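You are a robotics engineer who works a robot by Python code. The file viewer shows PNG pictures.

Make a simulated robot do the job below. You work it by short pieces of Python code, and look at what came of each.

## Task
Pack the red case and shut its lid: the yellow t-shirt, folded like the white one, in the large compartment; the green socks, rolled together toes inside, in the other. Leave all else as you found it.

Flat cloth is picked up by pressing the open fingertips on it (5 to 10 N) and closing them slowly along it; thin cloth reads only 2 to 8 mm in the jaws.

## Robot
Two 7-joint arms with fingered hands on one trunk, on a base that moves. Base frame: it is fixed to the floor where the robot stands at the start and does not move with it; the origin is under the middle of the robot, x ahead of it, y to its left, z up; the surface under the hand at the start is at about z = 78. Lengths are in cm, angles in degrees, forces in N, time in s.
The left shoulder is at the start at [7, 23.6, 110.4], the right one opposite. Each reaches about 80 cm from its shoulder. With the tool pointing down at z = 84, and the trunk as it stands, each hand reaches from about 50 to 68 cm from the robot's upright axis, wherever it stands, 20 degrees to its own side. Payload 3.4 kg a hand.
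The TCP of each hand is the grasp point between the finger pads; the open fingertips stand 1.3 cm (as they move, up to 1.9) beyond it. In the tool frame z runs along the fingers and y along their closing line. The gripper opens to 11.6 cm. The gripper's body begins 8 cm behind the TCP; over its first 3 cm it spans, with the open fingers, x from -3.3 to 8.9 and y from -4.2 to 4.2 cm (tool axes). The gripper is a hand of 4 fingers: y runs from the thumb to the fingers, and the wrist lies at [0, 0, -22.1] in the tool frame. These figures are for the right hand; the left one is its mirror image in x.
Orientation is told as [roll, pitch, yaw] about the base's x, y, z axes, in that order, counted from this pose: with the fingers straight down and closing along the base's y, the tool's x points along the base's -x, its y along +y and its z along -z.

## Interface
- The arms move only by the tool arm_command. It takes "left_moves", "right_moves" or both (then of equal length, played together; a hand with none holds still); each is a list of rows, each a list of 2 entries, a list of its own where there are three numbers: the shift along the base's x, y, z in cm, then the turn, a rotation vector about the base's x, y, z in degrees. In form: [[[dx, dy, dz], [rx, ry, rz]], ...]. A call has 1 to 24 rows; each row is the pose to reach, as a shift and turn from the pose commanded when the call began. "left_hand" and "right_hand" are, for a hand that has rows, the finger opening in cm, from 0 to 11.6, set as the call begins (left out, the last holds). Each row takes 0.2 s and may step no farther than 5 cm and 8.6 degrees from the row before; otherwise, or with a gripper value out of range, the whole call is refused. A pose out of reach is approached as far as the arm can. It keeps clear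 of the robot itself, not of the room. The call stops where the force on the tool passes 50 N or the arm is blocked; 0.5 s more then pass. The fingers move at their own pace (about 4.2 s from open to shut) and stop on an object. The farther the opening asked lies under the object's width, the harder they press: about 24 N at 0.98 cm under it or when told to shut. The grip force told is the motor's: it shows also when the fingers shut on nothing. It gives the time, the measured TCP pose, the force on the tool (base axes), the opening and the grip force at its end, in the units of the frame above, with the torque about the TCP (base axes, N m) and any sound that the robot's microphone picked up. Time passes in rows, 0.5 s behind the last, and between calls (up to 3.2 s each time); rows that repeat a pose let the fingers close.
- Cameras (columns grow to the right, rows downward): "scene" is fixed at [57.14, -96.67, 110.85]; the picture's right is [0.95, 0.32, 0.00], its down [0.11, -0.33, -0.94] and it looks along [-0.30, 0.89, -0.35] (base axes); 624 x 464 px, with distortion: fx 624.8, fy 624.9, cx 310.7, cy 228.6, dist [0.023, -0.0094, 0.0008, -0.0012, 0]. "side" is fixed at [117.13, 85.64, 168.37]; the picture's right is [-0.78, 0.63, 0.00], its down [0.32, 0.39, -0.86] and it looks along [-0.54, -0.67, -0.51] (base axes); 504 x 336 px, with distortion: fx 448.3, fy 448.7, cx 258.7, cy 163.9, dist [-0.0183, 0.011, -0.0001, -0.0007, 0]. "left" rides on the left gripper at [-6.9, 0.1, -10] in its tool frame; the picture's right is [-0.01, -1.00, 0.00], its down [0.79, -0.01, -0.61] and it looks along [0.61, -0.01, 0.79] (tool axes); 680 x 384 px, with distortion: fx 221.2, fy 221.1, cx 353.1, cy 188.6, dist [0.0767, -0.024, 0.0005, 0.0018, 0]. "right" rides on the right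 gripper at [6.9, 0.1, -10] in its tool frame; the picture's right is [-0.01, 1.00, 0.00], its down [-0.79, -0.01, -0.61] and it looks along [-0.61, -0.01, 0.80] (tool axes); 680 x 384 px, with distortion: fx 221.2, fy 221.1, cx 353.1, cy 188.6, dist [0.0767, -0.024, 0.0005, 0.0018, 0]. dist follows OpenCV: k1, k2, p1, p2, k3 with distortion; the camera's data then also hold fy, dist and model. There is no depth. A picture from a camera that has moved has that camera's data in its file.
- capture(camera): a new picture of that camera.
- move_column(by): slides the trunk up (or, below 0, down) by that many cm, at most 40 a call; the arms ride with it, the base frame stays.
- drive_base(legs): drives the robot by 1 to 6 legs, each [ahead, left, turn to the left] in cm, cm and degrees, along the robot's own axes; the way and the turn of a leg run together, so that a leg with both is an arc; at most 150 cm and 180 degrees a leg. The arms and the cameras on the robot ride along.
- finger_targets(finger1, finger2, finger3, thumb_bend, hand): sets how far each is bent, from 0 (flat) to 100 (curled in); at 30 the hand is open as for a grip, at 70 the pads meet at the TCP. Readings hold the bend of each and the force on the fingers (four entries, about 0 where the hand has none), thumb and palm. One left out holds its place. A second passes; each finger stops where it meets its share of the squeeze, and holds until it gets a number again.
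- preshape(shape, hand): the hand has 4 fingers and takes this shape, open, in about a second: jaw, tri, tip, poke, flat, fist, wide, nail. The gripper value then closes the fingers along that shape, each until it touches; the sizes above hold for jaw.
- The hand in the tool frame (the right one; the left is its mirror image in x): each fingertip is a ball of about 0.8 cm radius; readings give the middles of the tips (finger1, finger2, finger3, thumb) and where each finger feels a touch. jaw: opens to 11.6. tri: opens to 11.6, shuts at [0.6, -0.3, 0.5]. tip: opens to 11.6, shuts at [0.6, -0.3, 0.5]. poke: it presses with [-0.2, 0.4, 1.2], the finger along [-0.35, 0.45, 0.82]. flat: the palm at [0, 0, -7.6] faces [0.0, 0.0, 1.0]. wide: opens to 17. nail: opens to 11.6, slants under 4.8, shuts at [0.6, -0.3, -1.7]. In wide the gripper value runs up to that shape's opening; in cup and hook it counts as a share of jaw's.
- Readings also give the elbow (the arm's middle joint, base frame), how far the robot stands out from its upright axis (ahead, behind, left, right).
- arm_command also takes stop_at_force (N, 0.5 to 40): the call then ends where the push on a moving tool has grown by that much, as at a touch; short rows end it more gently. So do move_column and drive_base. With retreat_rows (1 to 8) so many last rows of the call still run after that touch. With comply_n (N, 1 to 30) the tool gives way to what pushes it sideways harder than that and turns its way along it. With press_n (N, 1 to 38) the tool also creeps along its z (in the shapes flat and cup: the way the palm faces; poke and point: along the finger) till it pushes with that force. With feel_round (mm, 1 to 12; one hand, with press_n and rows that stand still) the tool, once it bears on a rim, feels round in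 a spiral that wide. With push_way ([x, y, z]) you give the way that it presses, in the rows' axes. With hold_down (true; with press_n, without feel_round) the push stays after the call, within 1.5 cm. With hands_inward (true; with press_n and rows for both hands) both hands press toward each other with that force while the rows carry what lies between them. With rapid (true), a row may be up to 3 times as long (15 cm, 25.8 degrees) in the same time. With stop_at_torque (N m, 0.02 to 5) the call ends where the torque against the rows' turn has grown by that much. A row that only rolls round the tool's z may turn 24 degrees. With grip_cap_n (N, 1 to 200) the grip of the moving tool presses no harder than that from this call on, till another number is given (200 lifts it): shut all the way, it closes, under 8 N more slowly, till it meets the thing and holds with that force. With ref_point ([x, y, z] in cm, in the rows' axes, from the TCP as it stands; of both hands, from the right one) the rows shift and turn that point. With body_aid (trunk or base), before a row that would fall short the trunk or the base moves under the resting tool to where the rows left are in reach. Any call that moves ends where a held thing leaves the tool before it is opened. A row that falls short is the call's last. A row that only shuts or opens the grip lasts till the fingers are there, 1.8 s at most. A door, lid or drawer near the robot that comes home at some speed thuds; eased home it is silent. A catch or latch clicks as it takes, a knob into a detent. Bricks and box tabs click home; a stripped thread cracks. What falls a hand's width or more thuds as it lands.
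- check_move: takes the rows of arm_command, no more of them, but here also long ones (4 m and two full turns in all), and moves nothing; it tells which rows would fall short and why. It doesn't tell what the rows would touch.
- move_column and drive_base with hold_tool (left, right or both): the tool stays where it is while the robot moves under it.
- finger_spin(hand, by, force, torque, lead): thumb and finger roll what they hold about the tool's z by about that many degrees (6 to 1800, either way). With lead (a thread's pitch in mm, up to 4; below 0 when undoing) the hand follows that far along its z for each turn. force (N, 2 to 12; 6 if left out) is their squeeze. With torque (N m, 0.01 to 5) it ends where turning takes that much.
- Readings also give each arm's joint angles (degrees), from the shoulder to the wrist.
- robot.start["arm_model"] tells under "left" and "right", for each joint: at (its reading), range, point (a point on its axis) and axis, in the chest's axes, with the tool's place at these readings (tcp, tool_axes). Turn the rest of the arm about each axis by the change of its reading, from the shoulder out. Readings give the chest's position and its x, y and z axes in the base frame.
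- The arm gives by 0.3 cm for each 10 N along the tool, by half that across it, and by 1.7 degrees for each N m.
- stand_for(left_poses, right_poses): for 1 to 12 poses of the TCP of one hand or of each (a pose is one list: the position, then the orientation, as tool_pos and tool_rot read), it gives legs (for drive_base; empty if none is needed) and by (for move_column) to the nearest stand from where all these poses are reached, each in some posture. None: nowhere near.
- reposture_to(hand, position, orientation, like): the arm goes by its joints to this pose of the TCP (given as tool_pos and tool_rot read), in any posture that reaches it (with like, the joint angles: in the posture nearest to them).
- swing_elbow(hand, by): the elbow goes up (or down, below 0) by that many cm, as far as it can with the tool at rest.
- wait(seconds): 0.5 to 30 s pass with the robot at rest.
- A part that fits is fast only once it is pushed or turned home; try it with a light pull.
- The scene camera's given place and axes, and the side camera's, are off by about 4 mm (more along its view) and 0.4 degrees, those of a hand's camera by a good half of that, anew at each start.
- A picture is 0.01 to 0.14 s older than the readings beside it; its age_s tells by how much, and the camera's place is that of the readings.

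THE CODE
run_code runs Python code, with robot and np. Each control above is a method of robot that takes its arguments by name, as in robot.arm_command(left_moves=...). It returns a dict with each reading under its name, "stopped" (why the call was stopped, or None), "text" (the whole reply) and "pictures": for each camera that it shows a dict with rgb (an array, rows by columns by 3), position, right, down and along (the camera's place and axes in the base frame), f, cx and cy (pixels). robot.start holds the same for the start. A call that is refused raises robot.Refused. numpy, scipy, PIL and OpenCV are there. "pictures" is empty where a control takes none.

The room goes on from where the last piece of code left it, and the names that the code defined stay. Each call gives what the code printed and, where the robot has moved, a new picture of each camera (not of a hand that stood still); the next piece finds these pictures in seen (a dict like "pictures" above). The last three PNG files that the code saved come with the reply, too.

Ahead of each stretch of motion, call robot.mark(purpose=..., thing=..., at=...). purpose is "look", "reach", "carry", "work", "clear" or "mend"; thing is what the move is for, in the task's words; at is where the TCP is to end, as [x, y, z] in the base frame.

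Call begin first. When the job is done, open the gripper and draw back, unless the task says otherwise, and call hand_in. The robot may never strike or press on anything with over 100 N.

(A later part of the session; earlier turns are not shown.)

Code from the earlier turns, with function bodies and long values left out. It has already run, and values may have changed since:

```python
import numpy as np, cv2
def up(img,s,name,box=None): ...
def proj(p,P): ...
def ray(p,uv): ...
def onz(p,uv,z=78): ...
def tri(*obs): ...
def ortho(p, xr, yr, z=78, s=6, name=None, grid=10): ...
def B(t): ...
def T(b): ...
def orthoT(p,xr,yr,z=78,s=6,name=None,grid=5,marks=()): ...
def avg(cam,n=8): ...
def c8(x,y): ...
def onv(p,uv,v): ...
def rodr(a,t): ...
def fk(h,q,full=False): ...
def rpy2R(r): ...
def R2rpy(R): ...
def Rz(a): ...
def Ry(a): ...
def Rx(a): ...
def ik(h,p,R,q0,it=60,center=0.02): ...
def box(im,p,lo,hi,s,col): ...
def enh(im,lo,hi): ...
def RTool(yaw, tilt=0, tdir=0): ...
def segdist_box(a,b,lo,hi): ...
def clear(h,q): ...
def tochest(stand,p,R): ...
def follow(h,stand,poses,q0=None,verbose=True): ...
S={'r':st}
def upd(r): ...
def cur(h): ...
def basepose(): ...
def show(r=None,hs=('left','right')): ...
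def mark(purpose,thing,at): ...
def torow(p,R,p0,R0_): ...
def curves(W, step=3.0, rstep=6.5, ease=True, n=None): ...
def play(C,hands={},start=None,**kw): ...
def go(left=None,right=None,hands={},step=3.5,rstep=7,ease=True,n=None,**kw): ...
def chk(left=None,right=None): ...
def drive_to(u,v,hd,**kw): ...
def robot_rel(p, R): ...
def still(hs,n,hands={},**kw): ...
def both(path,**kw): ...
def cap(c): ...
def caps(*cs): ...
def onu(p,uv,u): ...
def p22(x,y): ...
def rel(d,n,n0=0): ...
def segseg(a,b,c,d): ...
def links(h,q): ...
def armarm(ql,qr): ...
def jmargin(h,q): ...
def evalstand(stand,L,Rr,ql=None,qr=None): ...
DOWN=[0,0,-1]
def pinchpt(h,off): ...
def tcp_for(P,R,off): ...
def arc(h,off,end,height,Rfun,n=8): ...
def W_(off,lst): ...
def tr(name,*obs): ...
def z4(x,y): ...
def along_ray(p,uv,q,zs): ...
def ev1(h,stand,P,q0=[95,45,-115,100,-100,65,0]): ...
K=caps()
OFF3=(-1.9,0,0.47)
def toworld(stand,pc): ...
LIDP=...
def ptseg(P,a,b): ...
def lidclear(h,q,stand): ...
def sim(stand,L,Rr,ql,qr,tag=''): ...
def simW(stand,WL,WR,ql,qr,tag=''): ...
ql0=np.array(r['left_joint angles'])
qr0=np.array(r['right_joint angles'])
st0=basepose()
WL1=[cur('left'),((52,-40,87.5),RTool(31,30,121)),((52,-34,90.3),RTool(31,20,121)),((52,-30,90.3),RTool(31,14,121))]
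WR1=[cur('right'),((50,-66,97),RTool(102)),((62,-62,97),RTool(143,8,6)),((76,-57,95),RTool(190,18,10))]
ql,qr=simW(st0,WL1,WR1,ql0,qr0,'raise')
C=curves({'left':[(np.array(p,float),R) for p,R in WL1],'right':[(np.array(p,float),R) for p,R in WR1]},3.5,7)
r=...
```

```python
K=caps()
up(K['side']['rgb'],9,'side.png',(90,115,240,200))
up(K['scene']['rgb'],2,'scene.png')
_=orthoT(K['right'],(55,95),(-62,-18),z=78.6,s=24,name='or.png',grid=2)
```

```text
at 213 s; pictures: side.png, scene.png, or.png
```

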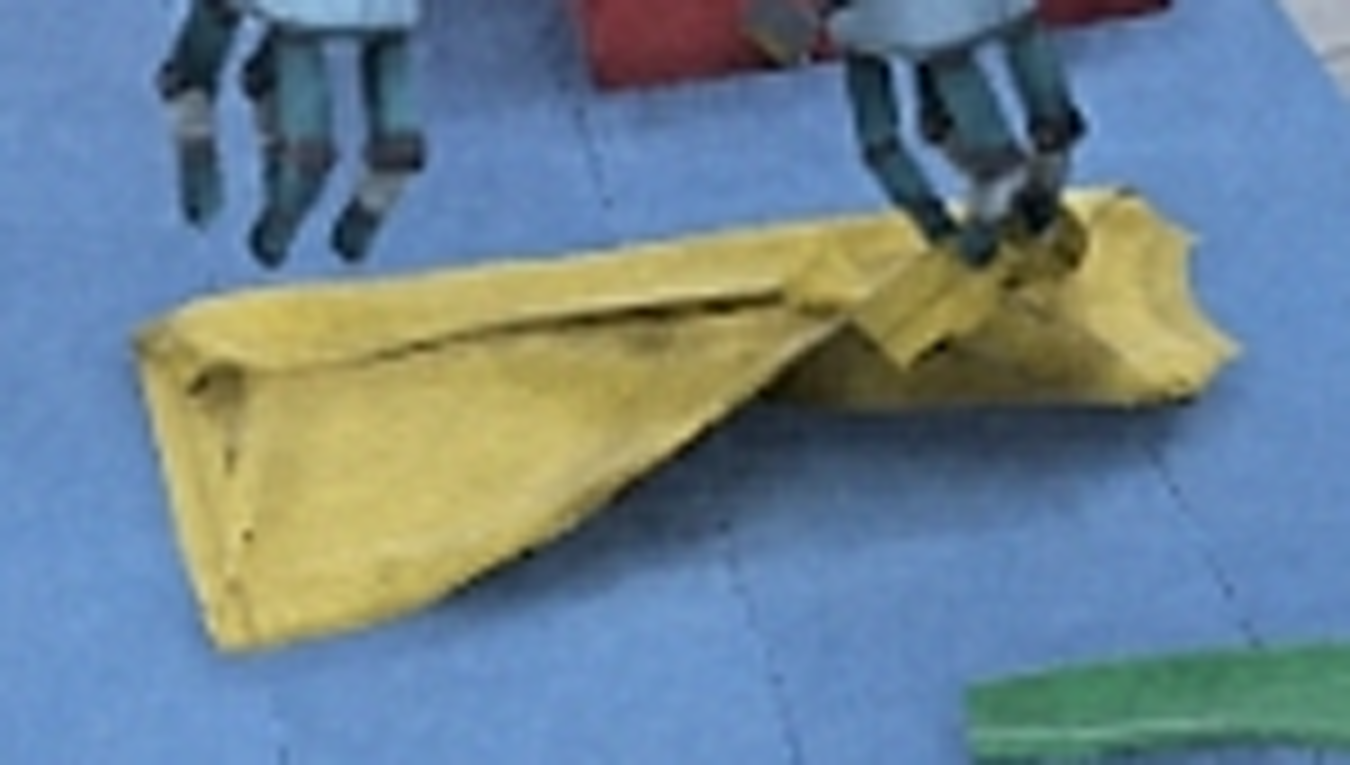

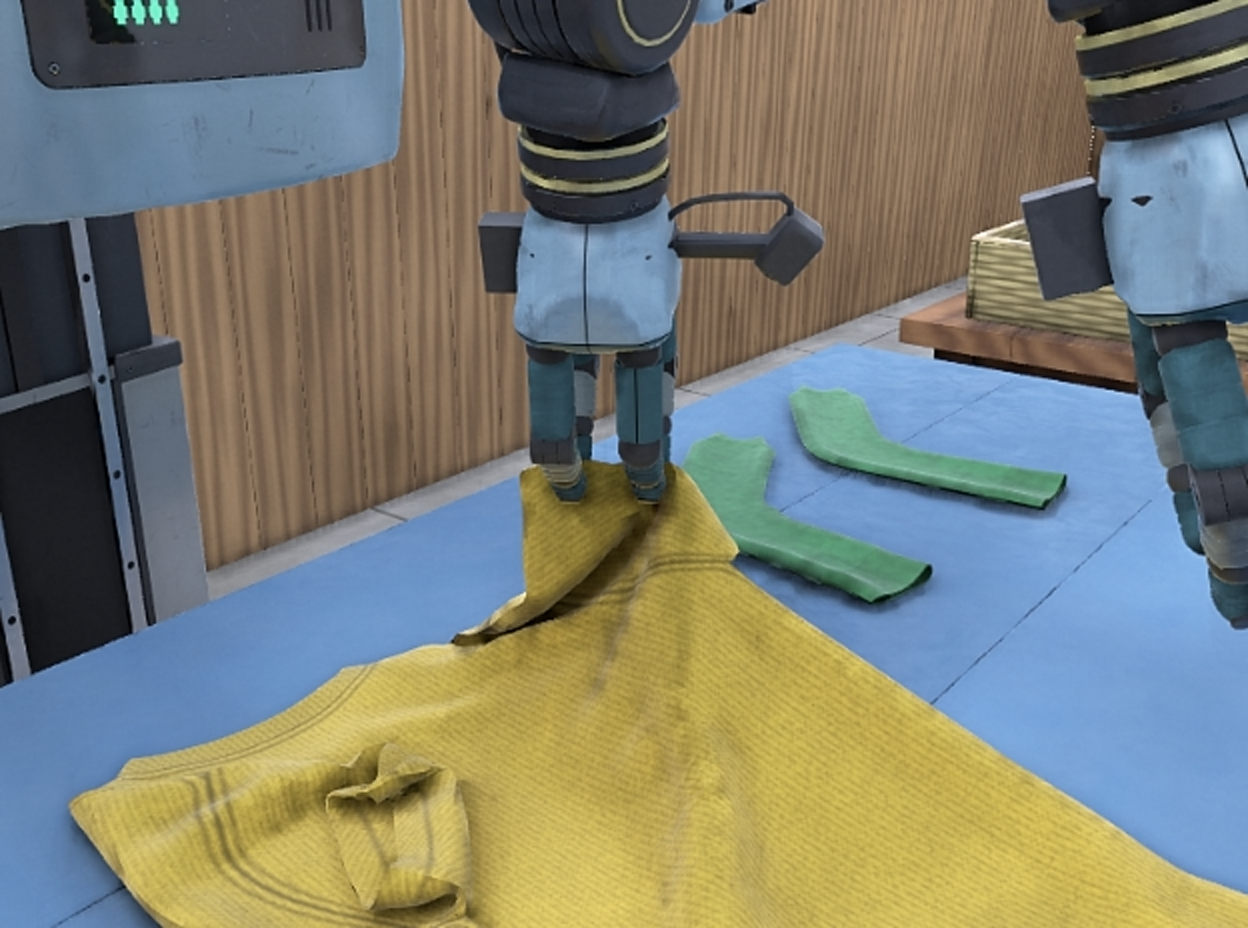

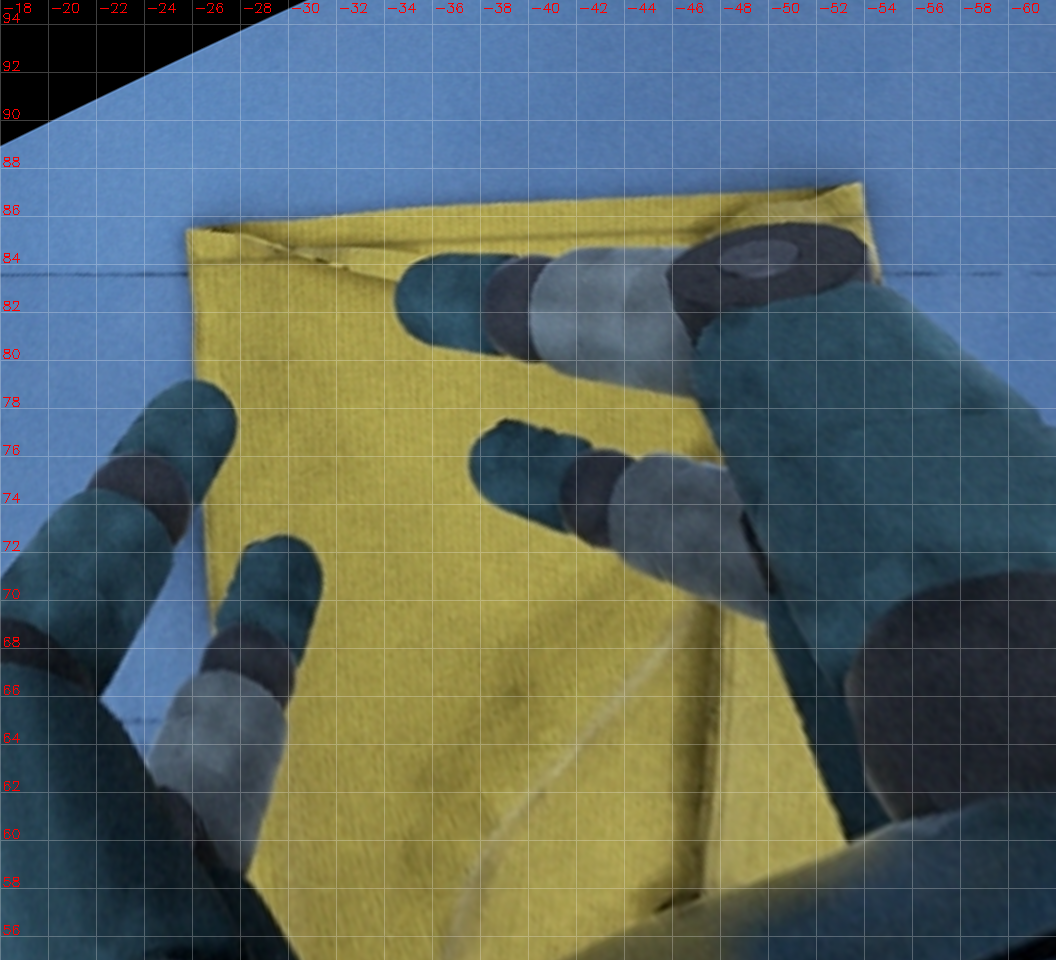

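```python
Rp=RTool(188,22,8)
P=np.array([83.4,-29.35,79.35])
W=W_(OFF3,[(P+[-0.5,0,5],Rp),(P,Rp)])
res=chk(right=W+W_(OFF3,[(P+[0,0,-0.6],Rp)]))
if 'every row' in res['text']:
    mark('reach','left hem corner of the yellow t-shirt',W[-1][0])
    r=go(right=W);show(hs=('right',))
    print('pinch pt',pinchpt('right',OFF3).round(2))
K=caps('right','side')
_=orthoT(K['right'],(74,92),(-40,-20),z=78.6,s=45,name='or.png',grid=2)
```

```text
every row is in reach
right fingertips at the last pose, as now bent (base frame): [[71.8, -58.6, 80.2], [68.3, -57.9, 78.8], [69.3, -53.2, 78.8], [72.6, -53.9, 80.2]]
t 215.9 stopped None base [ 24.  -39.1  10.1 117.8]
  right [ 85.05 -29.04  80.51] rpy [ 1.000e-01  2.190e+01 -1.718e+02] F [-3.4  7.1  3.1] w 3.24 g 0.0 ff [0.1, 0.1, 0.0, 0.1, 0.1, 0.0] q [  77    2 -103   53 -113   60  -26] el [ 61. -55. 111.]
pinch pt [ 83.48 -29.27  79.37]
at 216 s; pictures: scene, right, side, or.png
```

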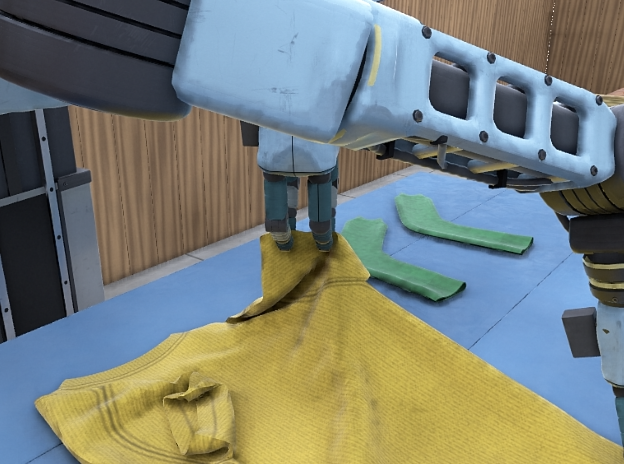

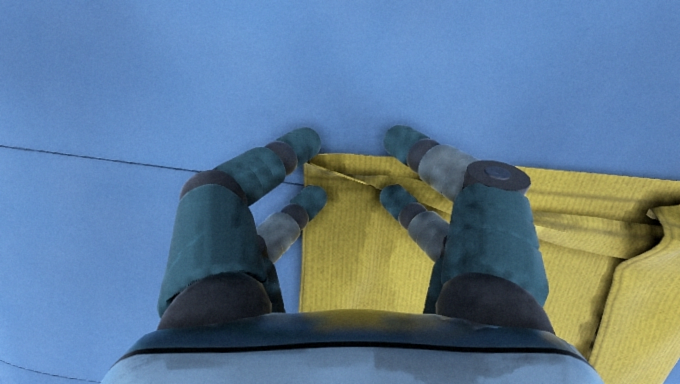

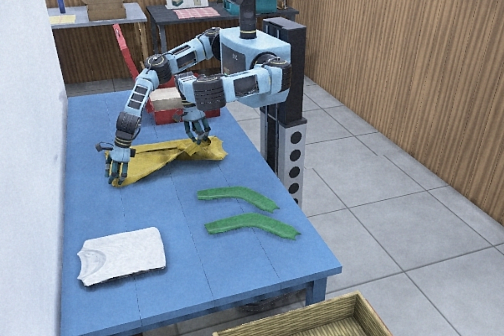

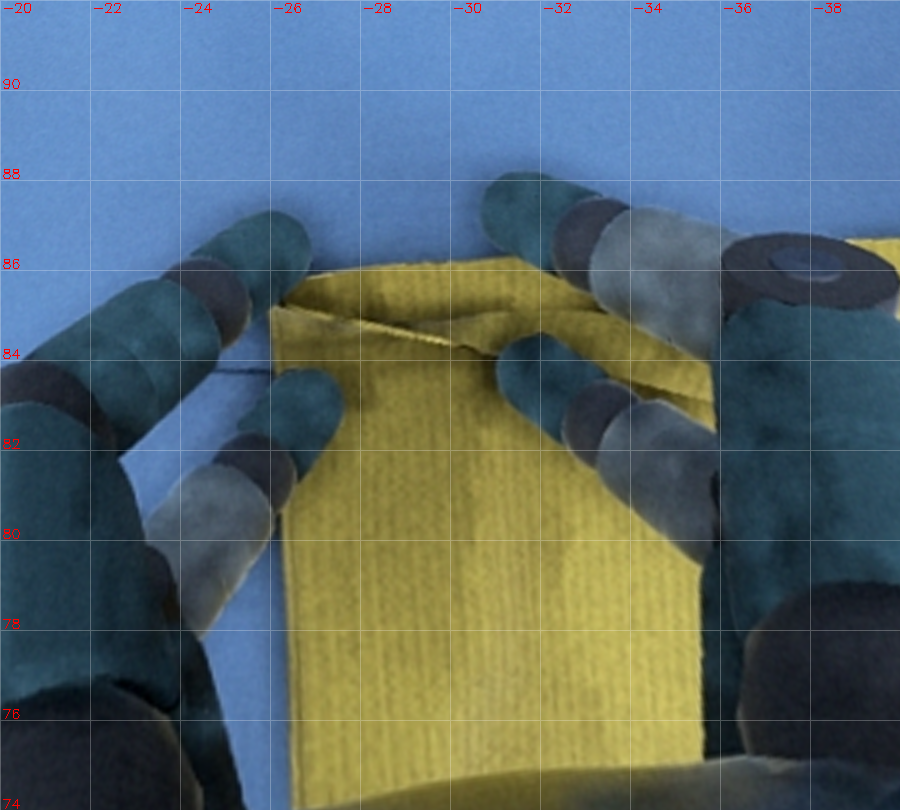

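```python
r=upd(robot.arm_command(right_moves=rel((0,-0.25,0),2)+[rel((0,-0.25,0),2)[-1]]*5,press_n=8,push_way=DOWN));show(hs=('right',));print(pinchpt('right',OFF3).round(2))
r=upd(robot.arm_command(right_moves=rel((0,-1.2,0),5,1),right_hand=0.0,press_n=8,push_way=DOWN));show(hs=('right',));print(pinchpt('right',OFF3).round(2))
K=caps('right','side')
up(K['right']['rgb'],4,'right.png',(220,90,520,320))
```

```text
t 217.6 stopped None base [ 24.  -39.1  10.1 117.8]
  right [ 85.06 -29.27  80.19] rpy [   0.2   21.9 -171.7] F [-3.1  7.3  7.3] w 3.24 g 0.0 ff [0.1, 0.0, 0.1, 0.0, 0.0, 0.0] q [  77    2 -103   53 -114   60  -27] el [ 61. -55. 111.]
[ 83.49 -29.5   79.05]
t 220.4 stopped None base [ 24.  -39.1  10.1 117.8]
  right [ 84.98 -30.33  80.21] rpy [ 1.000e-01  2.180e+01 -1.717e+02] F [-3.8  8.9  8.1] w 0.0 g 24.0 ff [0.0, 0.0, 0.0, 0.1, 0.1, 0.0] q [  77    5 -104   57 -114   60  -26] el [ 61. -56. 111.]
[ 83.41 -30.56  79.07]
at 221 s; pictures: scene, right, side, right.png
```

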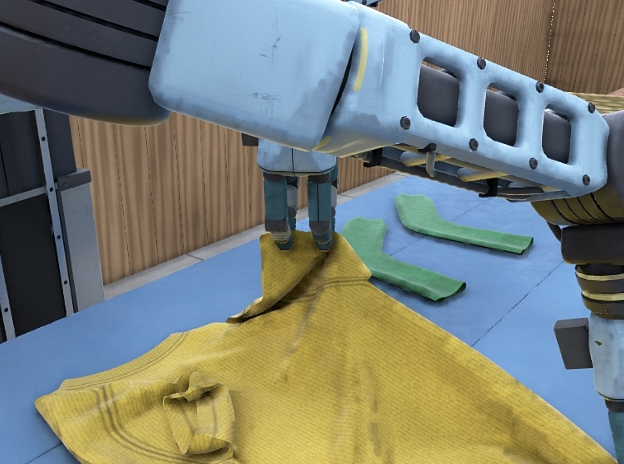

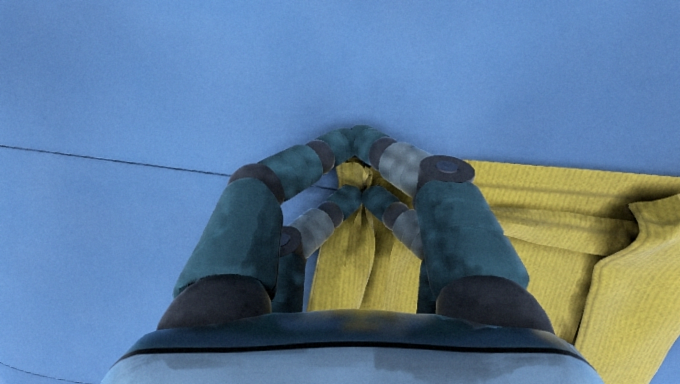

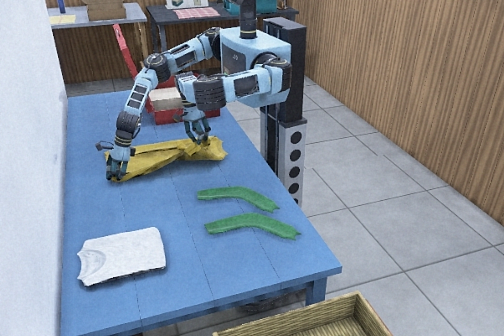

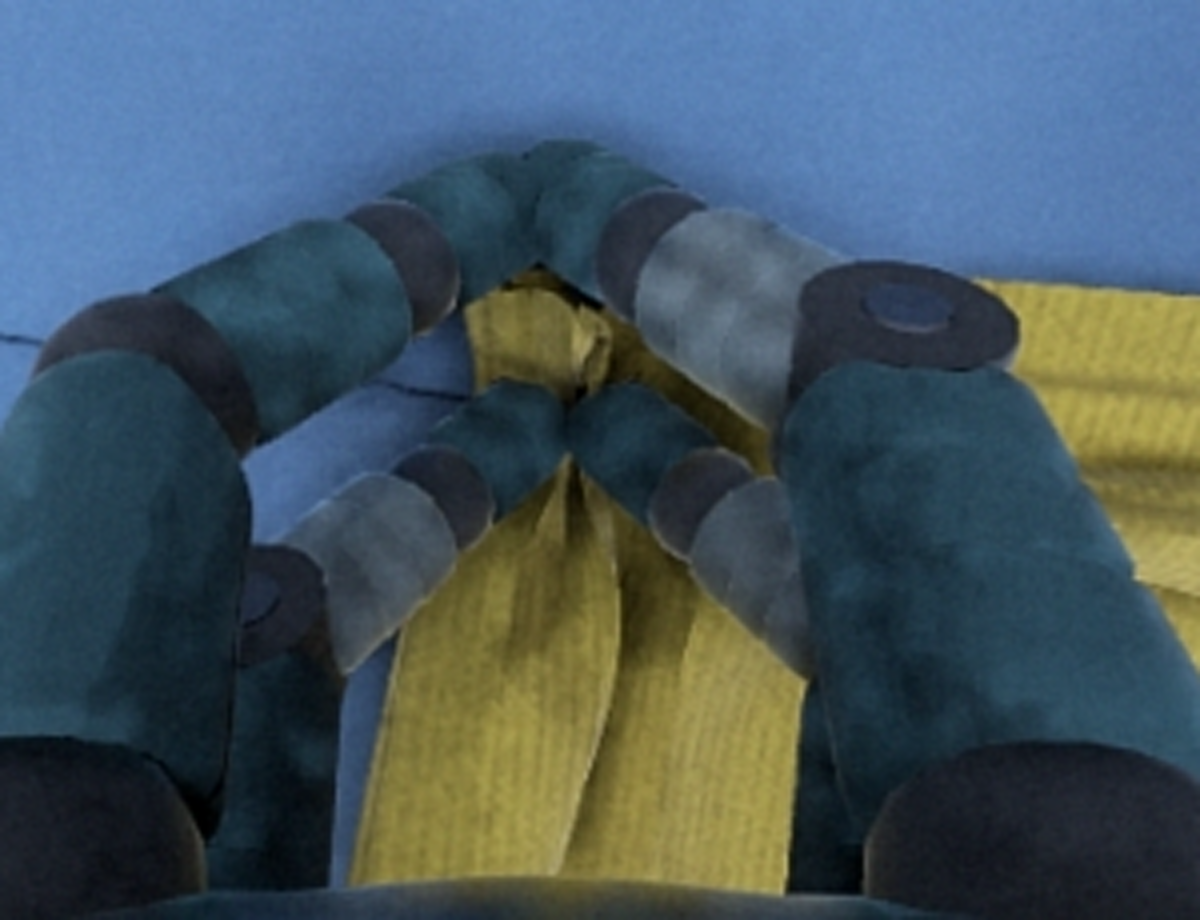

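```python
W=W_(OFF3,[((83.6,-31.0,81.3),Rx(6)@RTool(186,22,6)),((83.9,-33.0,83.3),Rx(16)@RTool(183,22,3))])
mark('work','left side of the yellow t-shirt',W[-1][0])
r=go(right=W,step=1.5);show(hs=('right',))
K=caps()
up(K['right']['rgb'],2,'right.png')
up(K['side']['rgb'],9,'side.png',(90,115,240,200))
```

```text
t 222.3 stopped None base [ 24.  -39.1  10.1 117.8]
  right [ 85.55 -33.46  84.32] rpy [-17.3  22.  176.3] F [-2.9  6.9  2.6] w 0.0 g 23.7 ff [0.0, 0.0, 0.0, 0.0, 0.0, 0.0] q [  79   24  -98   76 -114   52  -17] el [ 62. -65. 112.]
at 223 s; pictures: scene, right, side, right.png, side.png
```

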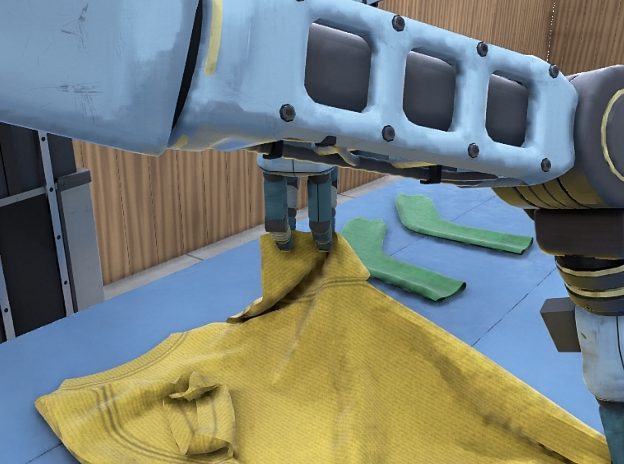

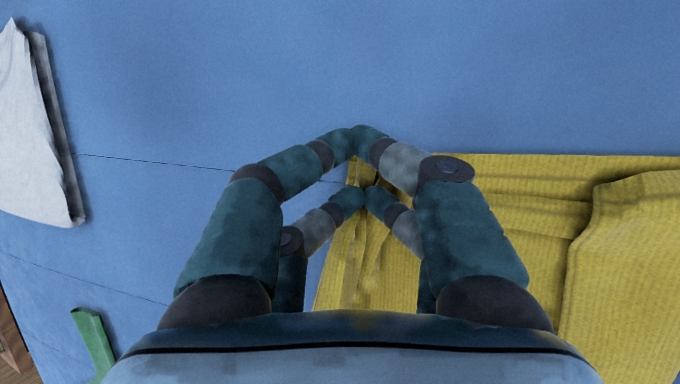

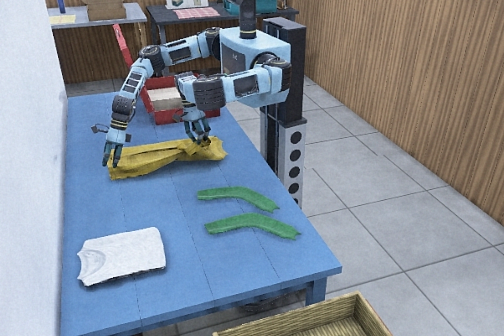

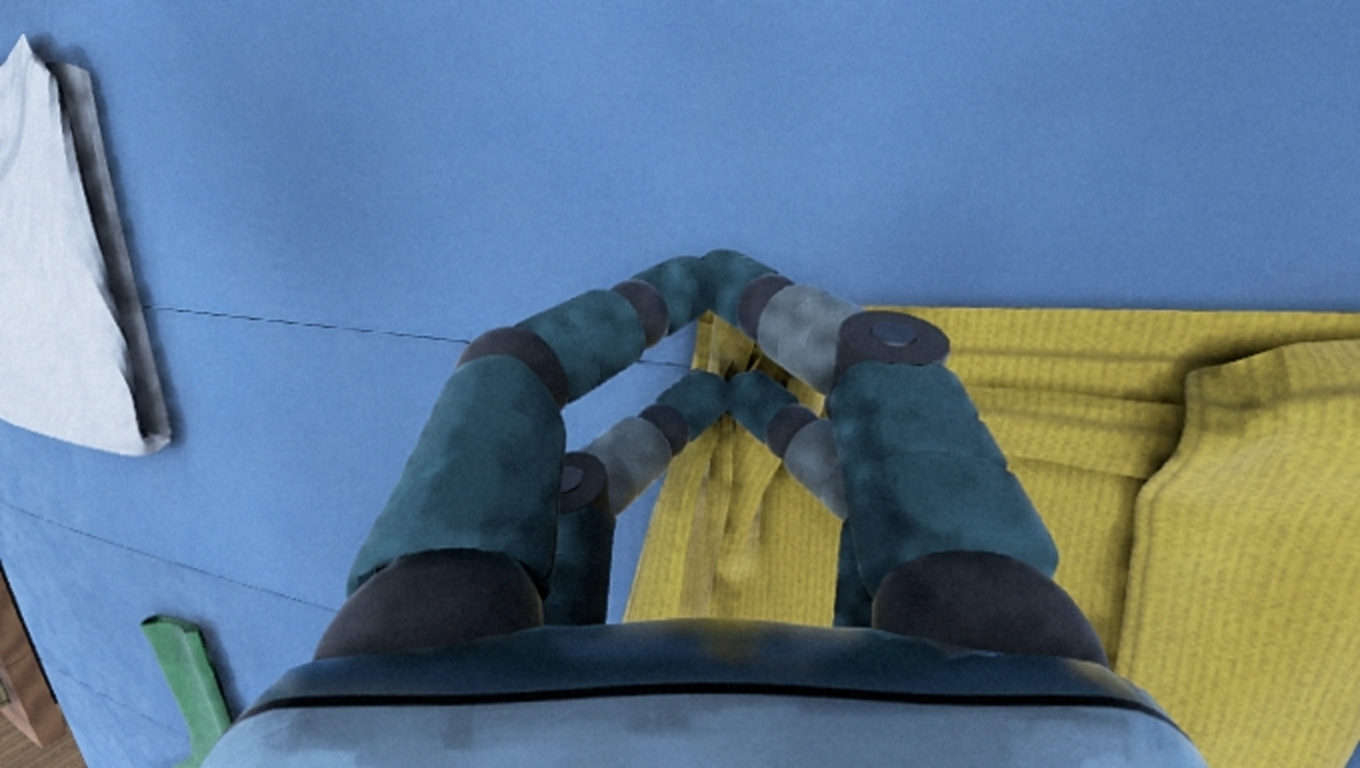

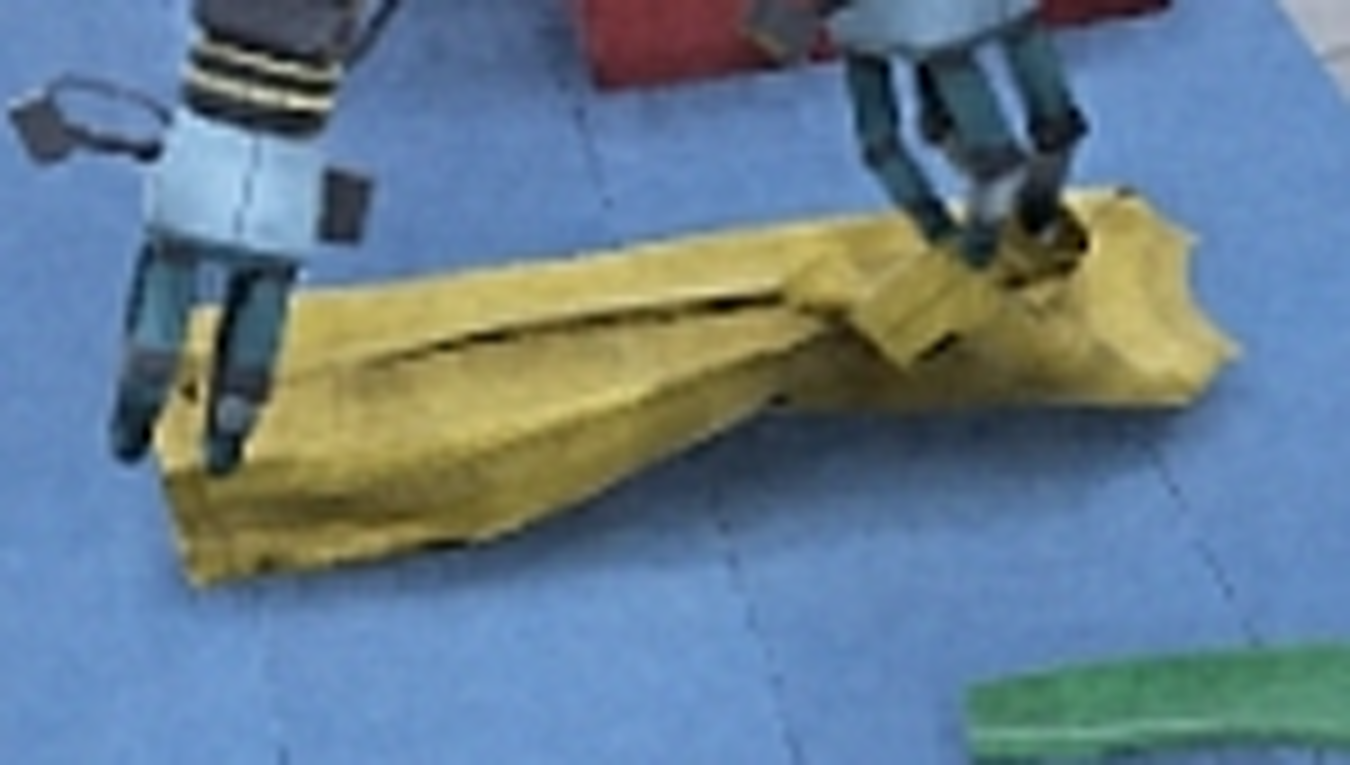

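```python
up(K['right']['rgb'],8,'right.png',(300,120,440,240))
up(K['side']['rgb'],20,'side.png',(95,150,165,190))
for uv,u in [((90+195/9,115+585/9),85.3),((90+480/9,115+540/9),72),((90+225/9,115+465/9),83.9)]:
    print(onu(K['side'],uv,u))
```

```text
[85.3         1.72776975 98.35123558]
[ 72.         -90.91602586  43.20969868]
[83.9        -9.65775558 96.21493362]
at 223 s; pictures: right.png, side.png
```

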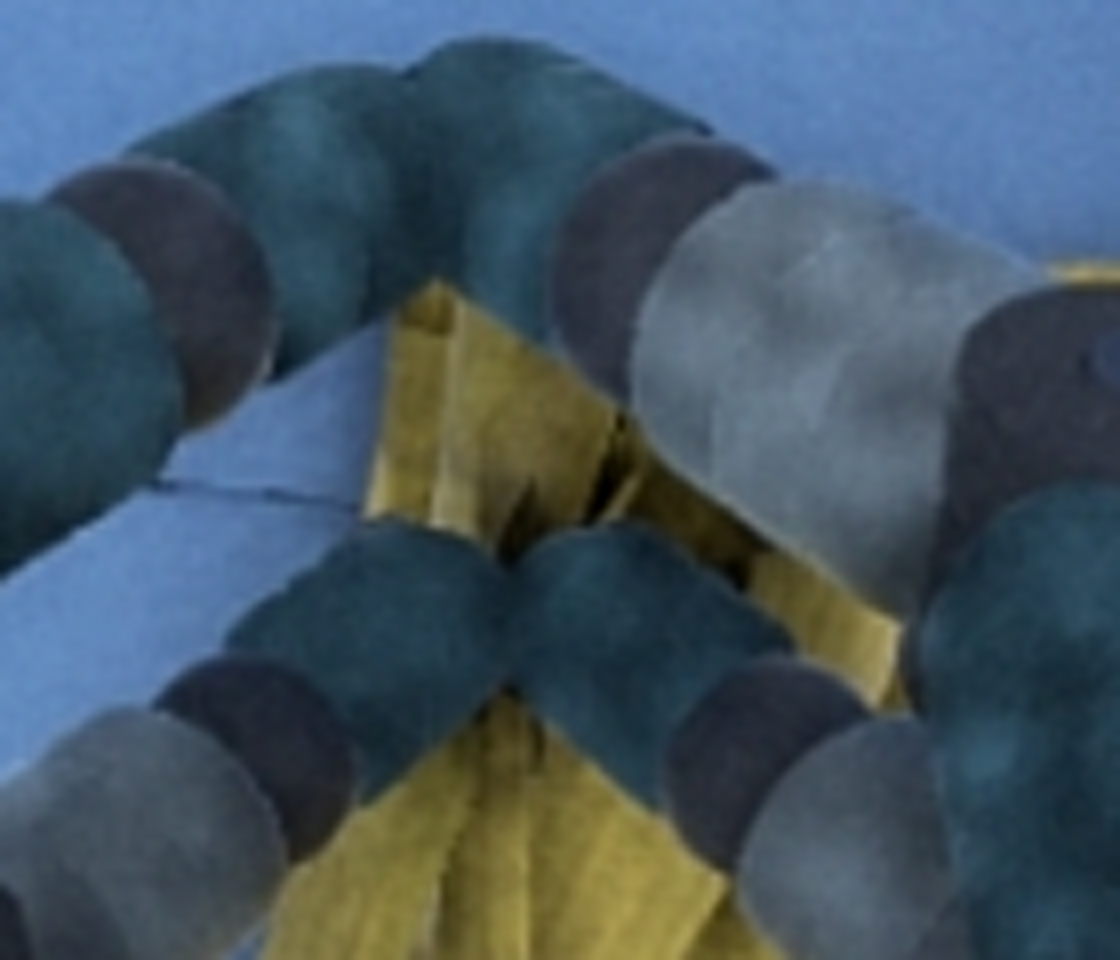

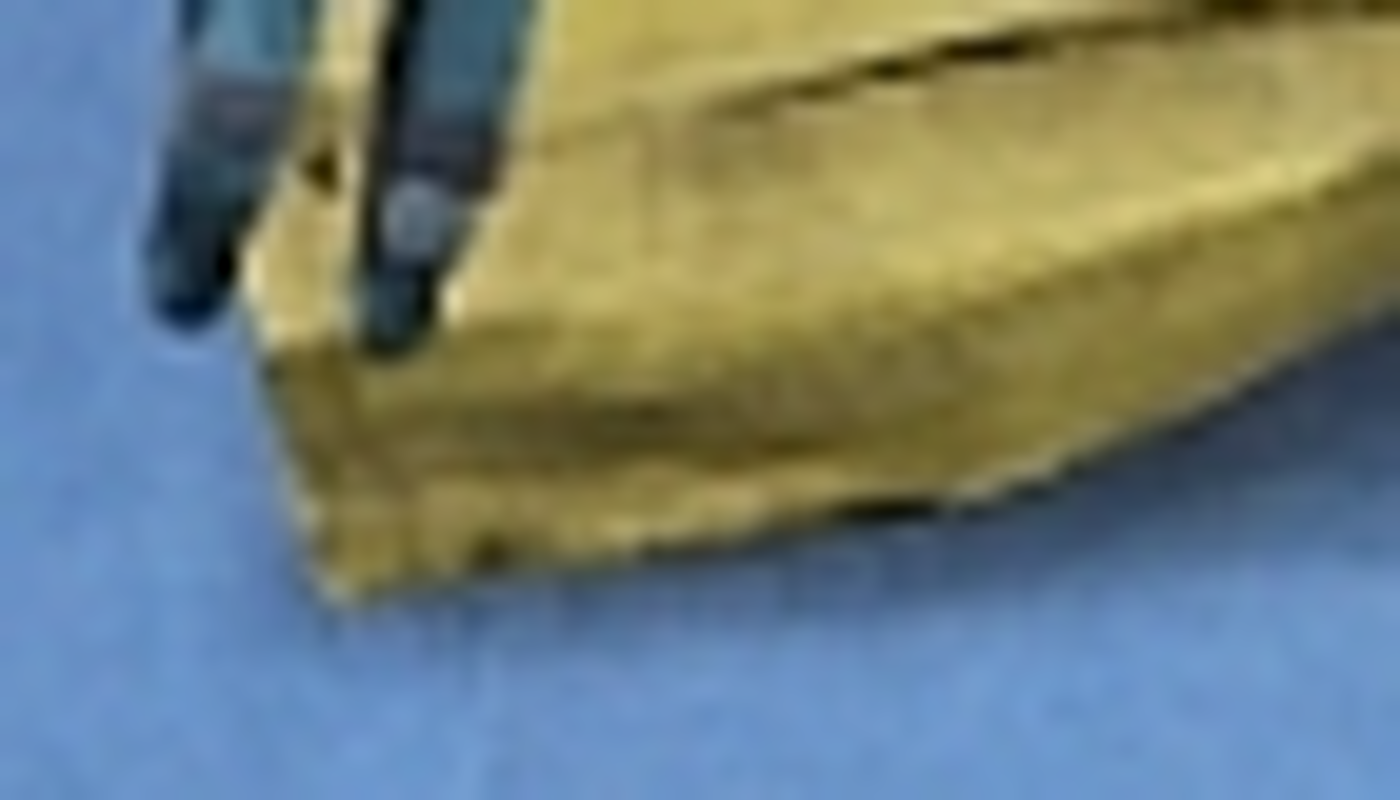

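```python
WR=W_(OFF3,[((84.2,-35.5,84.2),Rx(22)@RTool(181,22,1)),((84.3,-39.0,83.2),Rx(29)@RTool(180,22,0)),((84.3,-41.0,81.0),Rx(34)@RTool(180,22,0))])
WL=[((51.6,-34.5,90.3),RTool(31,15,121)),((51.3,-41,87.3),RTool(31,18,121)),((51.2,-44.0,82),RTool(31,22,121))]
r=S['r'];simW(basepose(),[cur('left')]+WL,[cur('right')]+WR,np.array(r['left_joint angles']),np.array(r['right_joint angles']))
res=chk(left=WL,right=WR)
if 'every row' in res['text']:
    mark('work','left side of the yellow t-shirt',WR[-1][0])
    r=go(left=WL,right=WR,step=2.2);show()
K=caps()
up(K['right']['rgb'],2,'right.png')
up(K['left']['rgb'],2,'left.png')
up(K['side']['rgb'],9,'side.png',(90,115,240,200))
```

```text
err 0.2 0.0 chest 9.3 19.4 armarm 6.4 lid 4.0 22.0 q [  72  -18 -104   77  -94   97   29] [  63   43  -85   82 -104   35  -35]
every row is in reach
left fingertips at the last pose, as now bent (base frame): [[35.1, -56.9, 82.0], [31.4, -57.8, 81.8], [31.7, -59.2, 81.2], [35.3, -58.3, 81.4]]
right fingertips at the last pose, as now bent (base frame): [[68.7, -69.0, 81.8], [65.3, -67.7, 80.4], [65.5, -67.0, 81.0], [68.7, -68.3, 82.4]]
t 228.3 stopped None base [ 24.  -39.1  10.1 117.8]
  left [ 51.26 -43.89  82.01] rpy [21.7  0.1 31. ] F [ 0.4 -1.5 -0.2] w 0.0 g 23.7 ff [0.1, 0.0, 0.0, 0.0, 0.0, 0.0] q [  80  -20 -110   78  -85   91   30] el [ 53. -22. 112.]
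  right [ 85.87 -41.58  81.91] rpy [-36.2  18.1 167.1] F [-2.   6.3  2.4] w 0.57 g 18.7 ff [0.0, 0.0, 0.1, 0.1, 0.0, 0.1] q [  69   44  -93   84 -103   31  -31] el [ 58. -74. 110.]
at 228 s; pictures: scene, right, left, side, right.png, left.png, side.png
```

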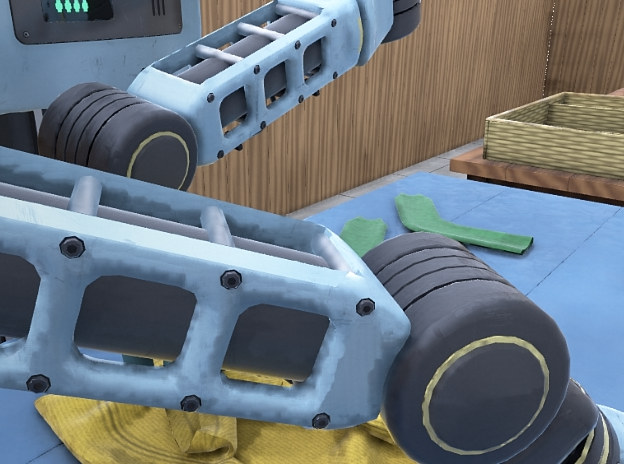

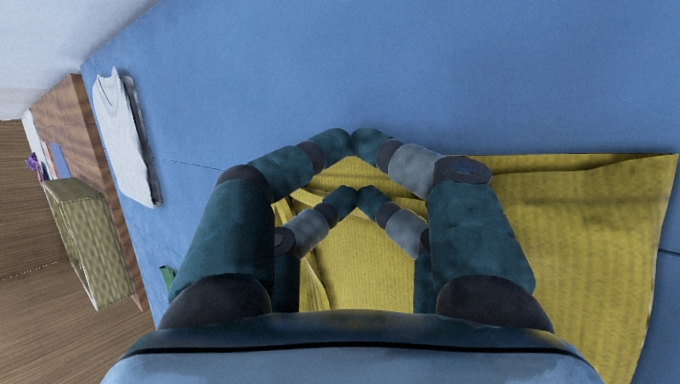

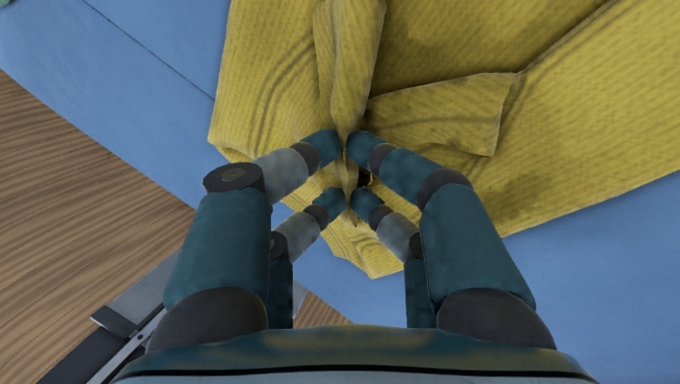

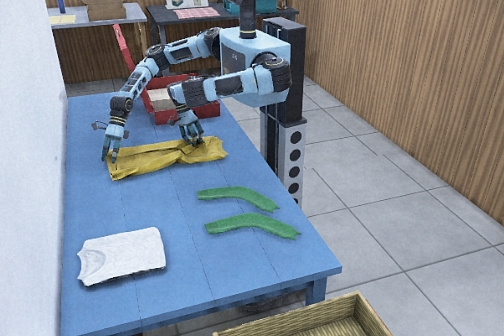

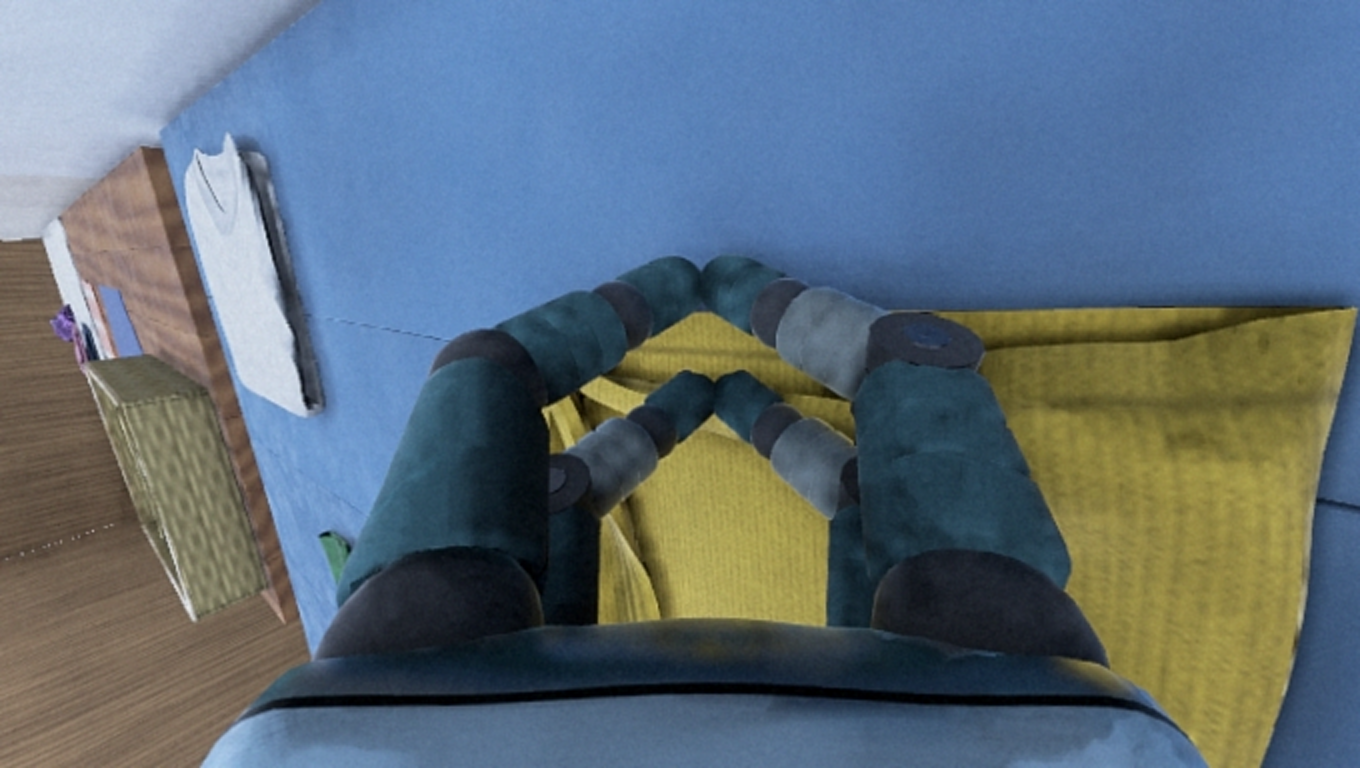

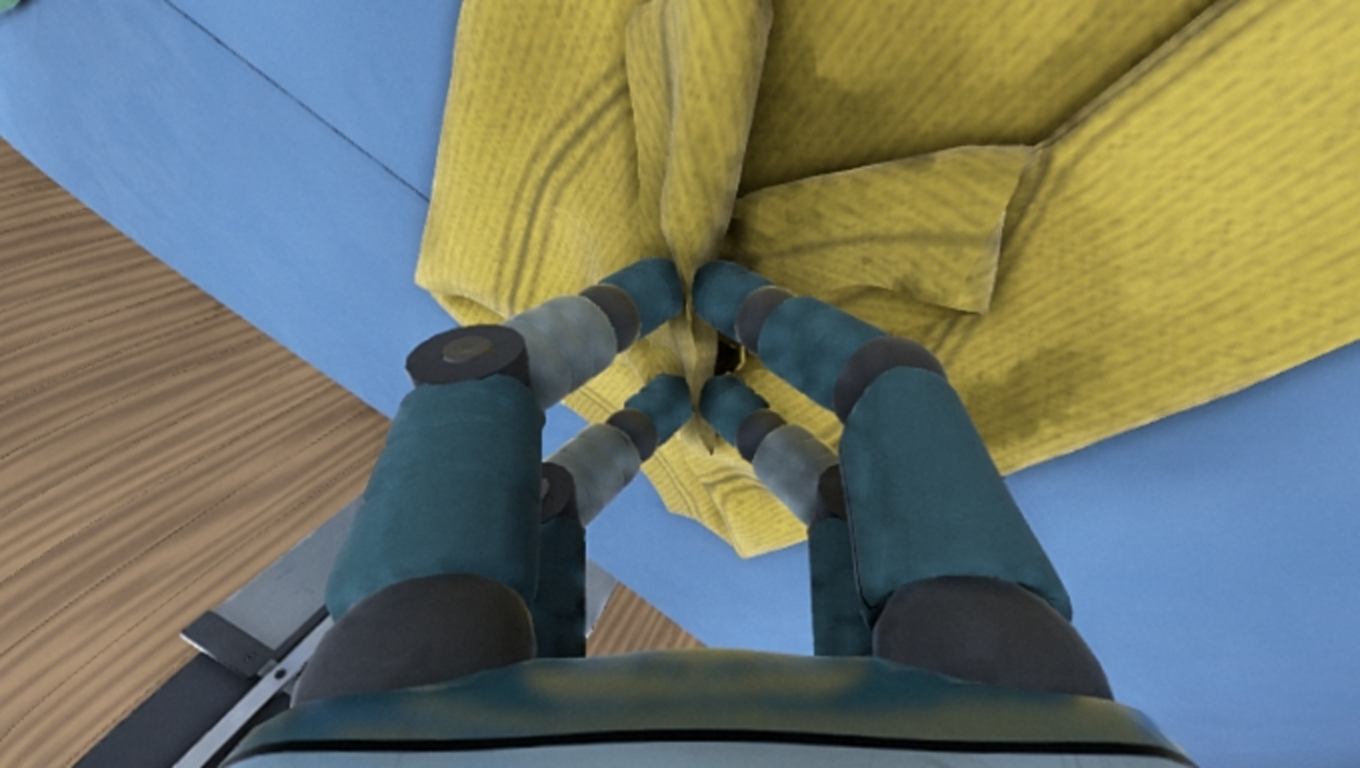

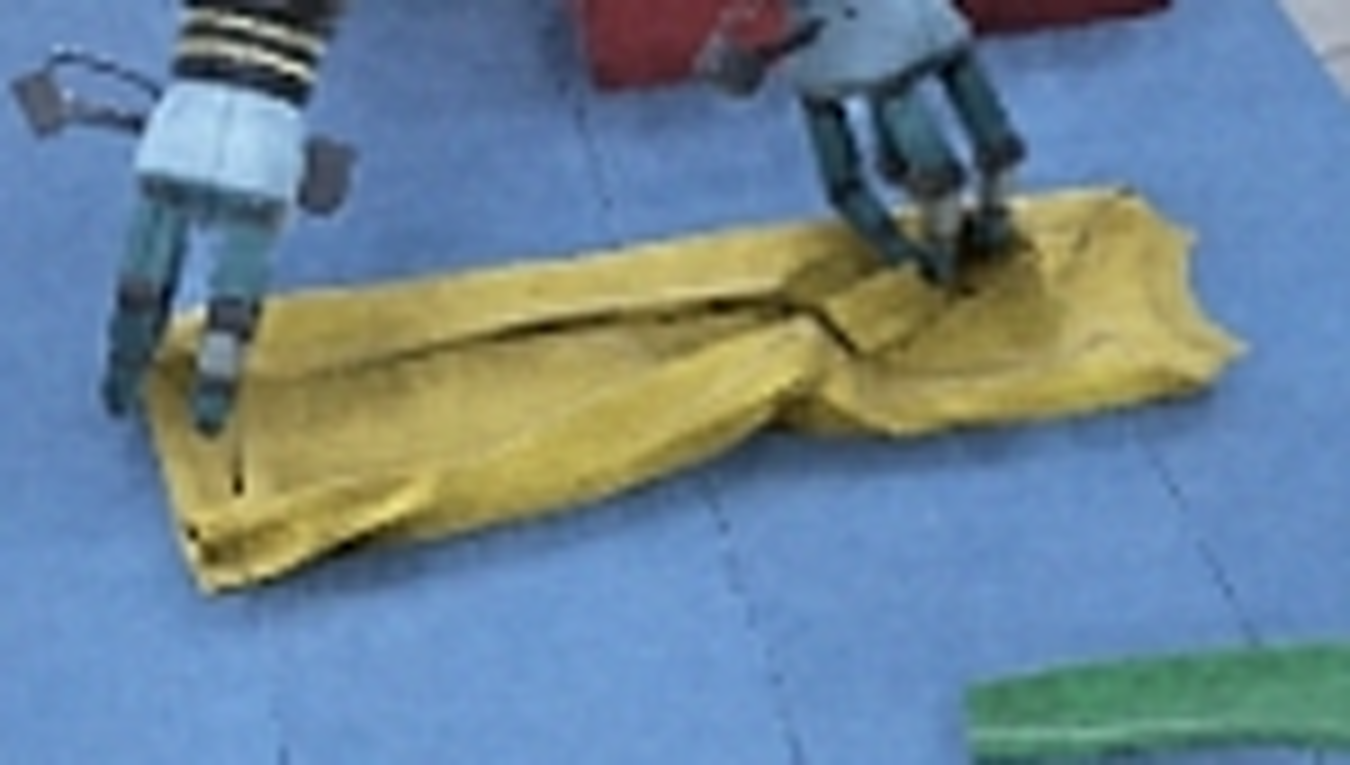

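```python
W=W_(OFF3,[((83.5,-38,85),Rx(18)@RTool(182,22,2)),((82.6,-31.5,86),RTool(185,22,5))])
mark('mend','left hem corner of the yellow t-shirt',W[-1][0])
r=go(right=W,hands={'right':4.6});show(hs=('right',))
K=caps()
up(K['right']['rgb'],2,'right.png')
up(K['scene']['rgb'],2,'scene.png')
_=orthoT(K['right'],(64,92),(-46,-20),z=78.8,s=35,name='or.png',grid=2)
```

```text
t 230.3 stopped None base [ 24.  -39.1  10.1 117.7]
  right [ 84.09 -31.3   87.14] rpy [   0.3   22.  -175. ] F [-2.3  7.1  3.5] w 4.71 g 0.1 ff [0.1, 0.1, 0.0, 0.0, 0.0, 0.0] q [  85   11 -101   69 -112   69  -19] el [ 62. -59. 115.]
at 230 s; pictures: scene, right, side, right.png, scene.png, or.png
```

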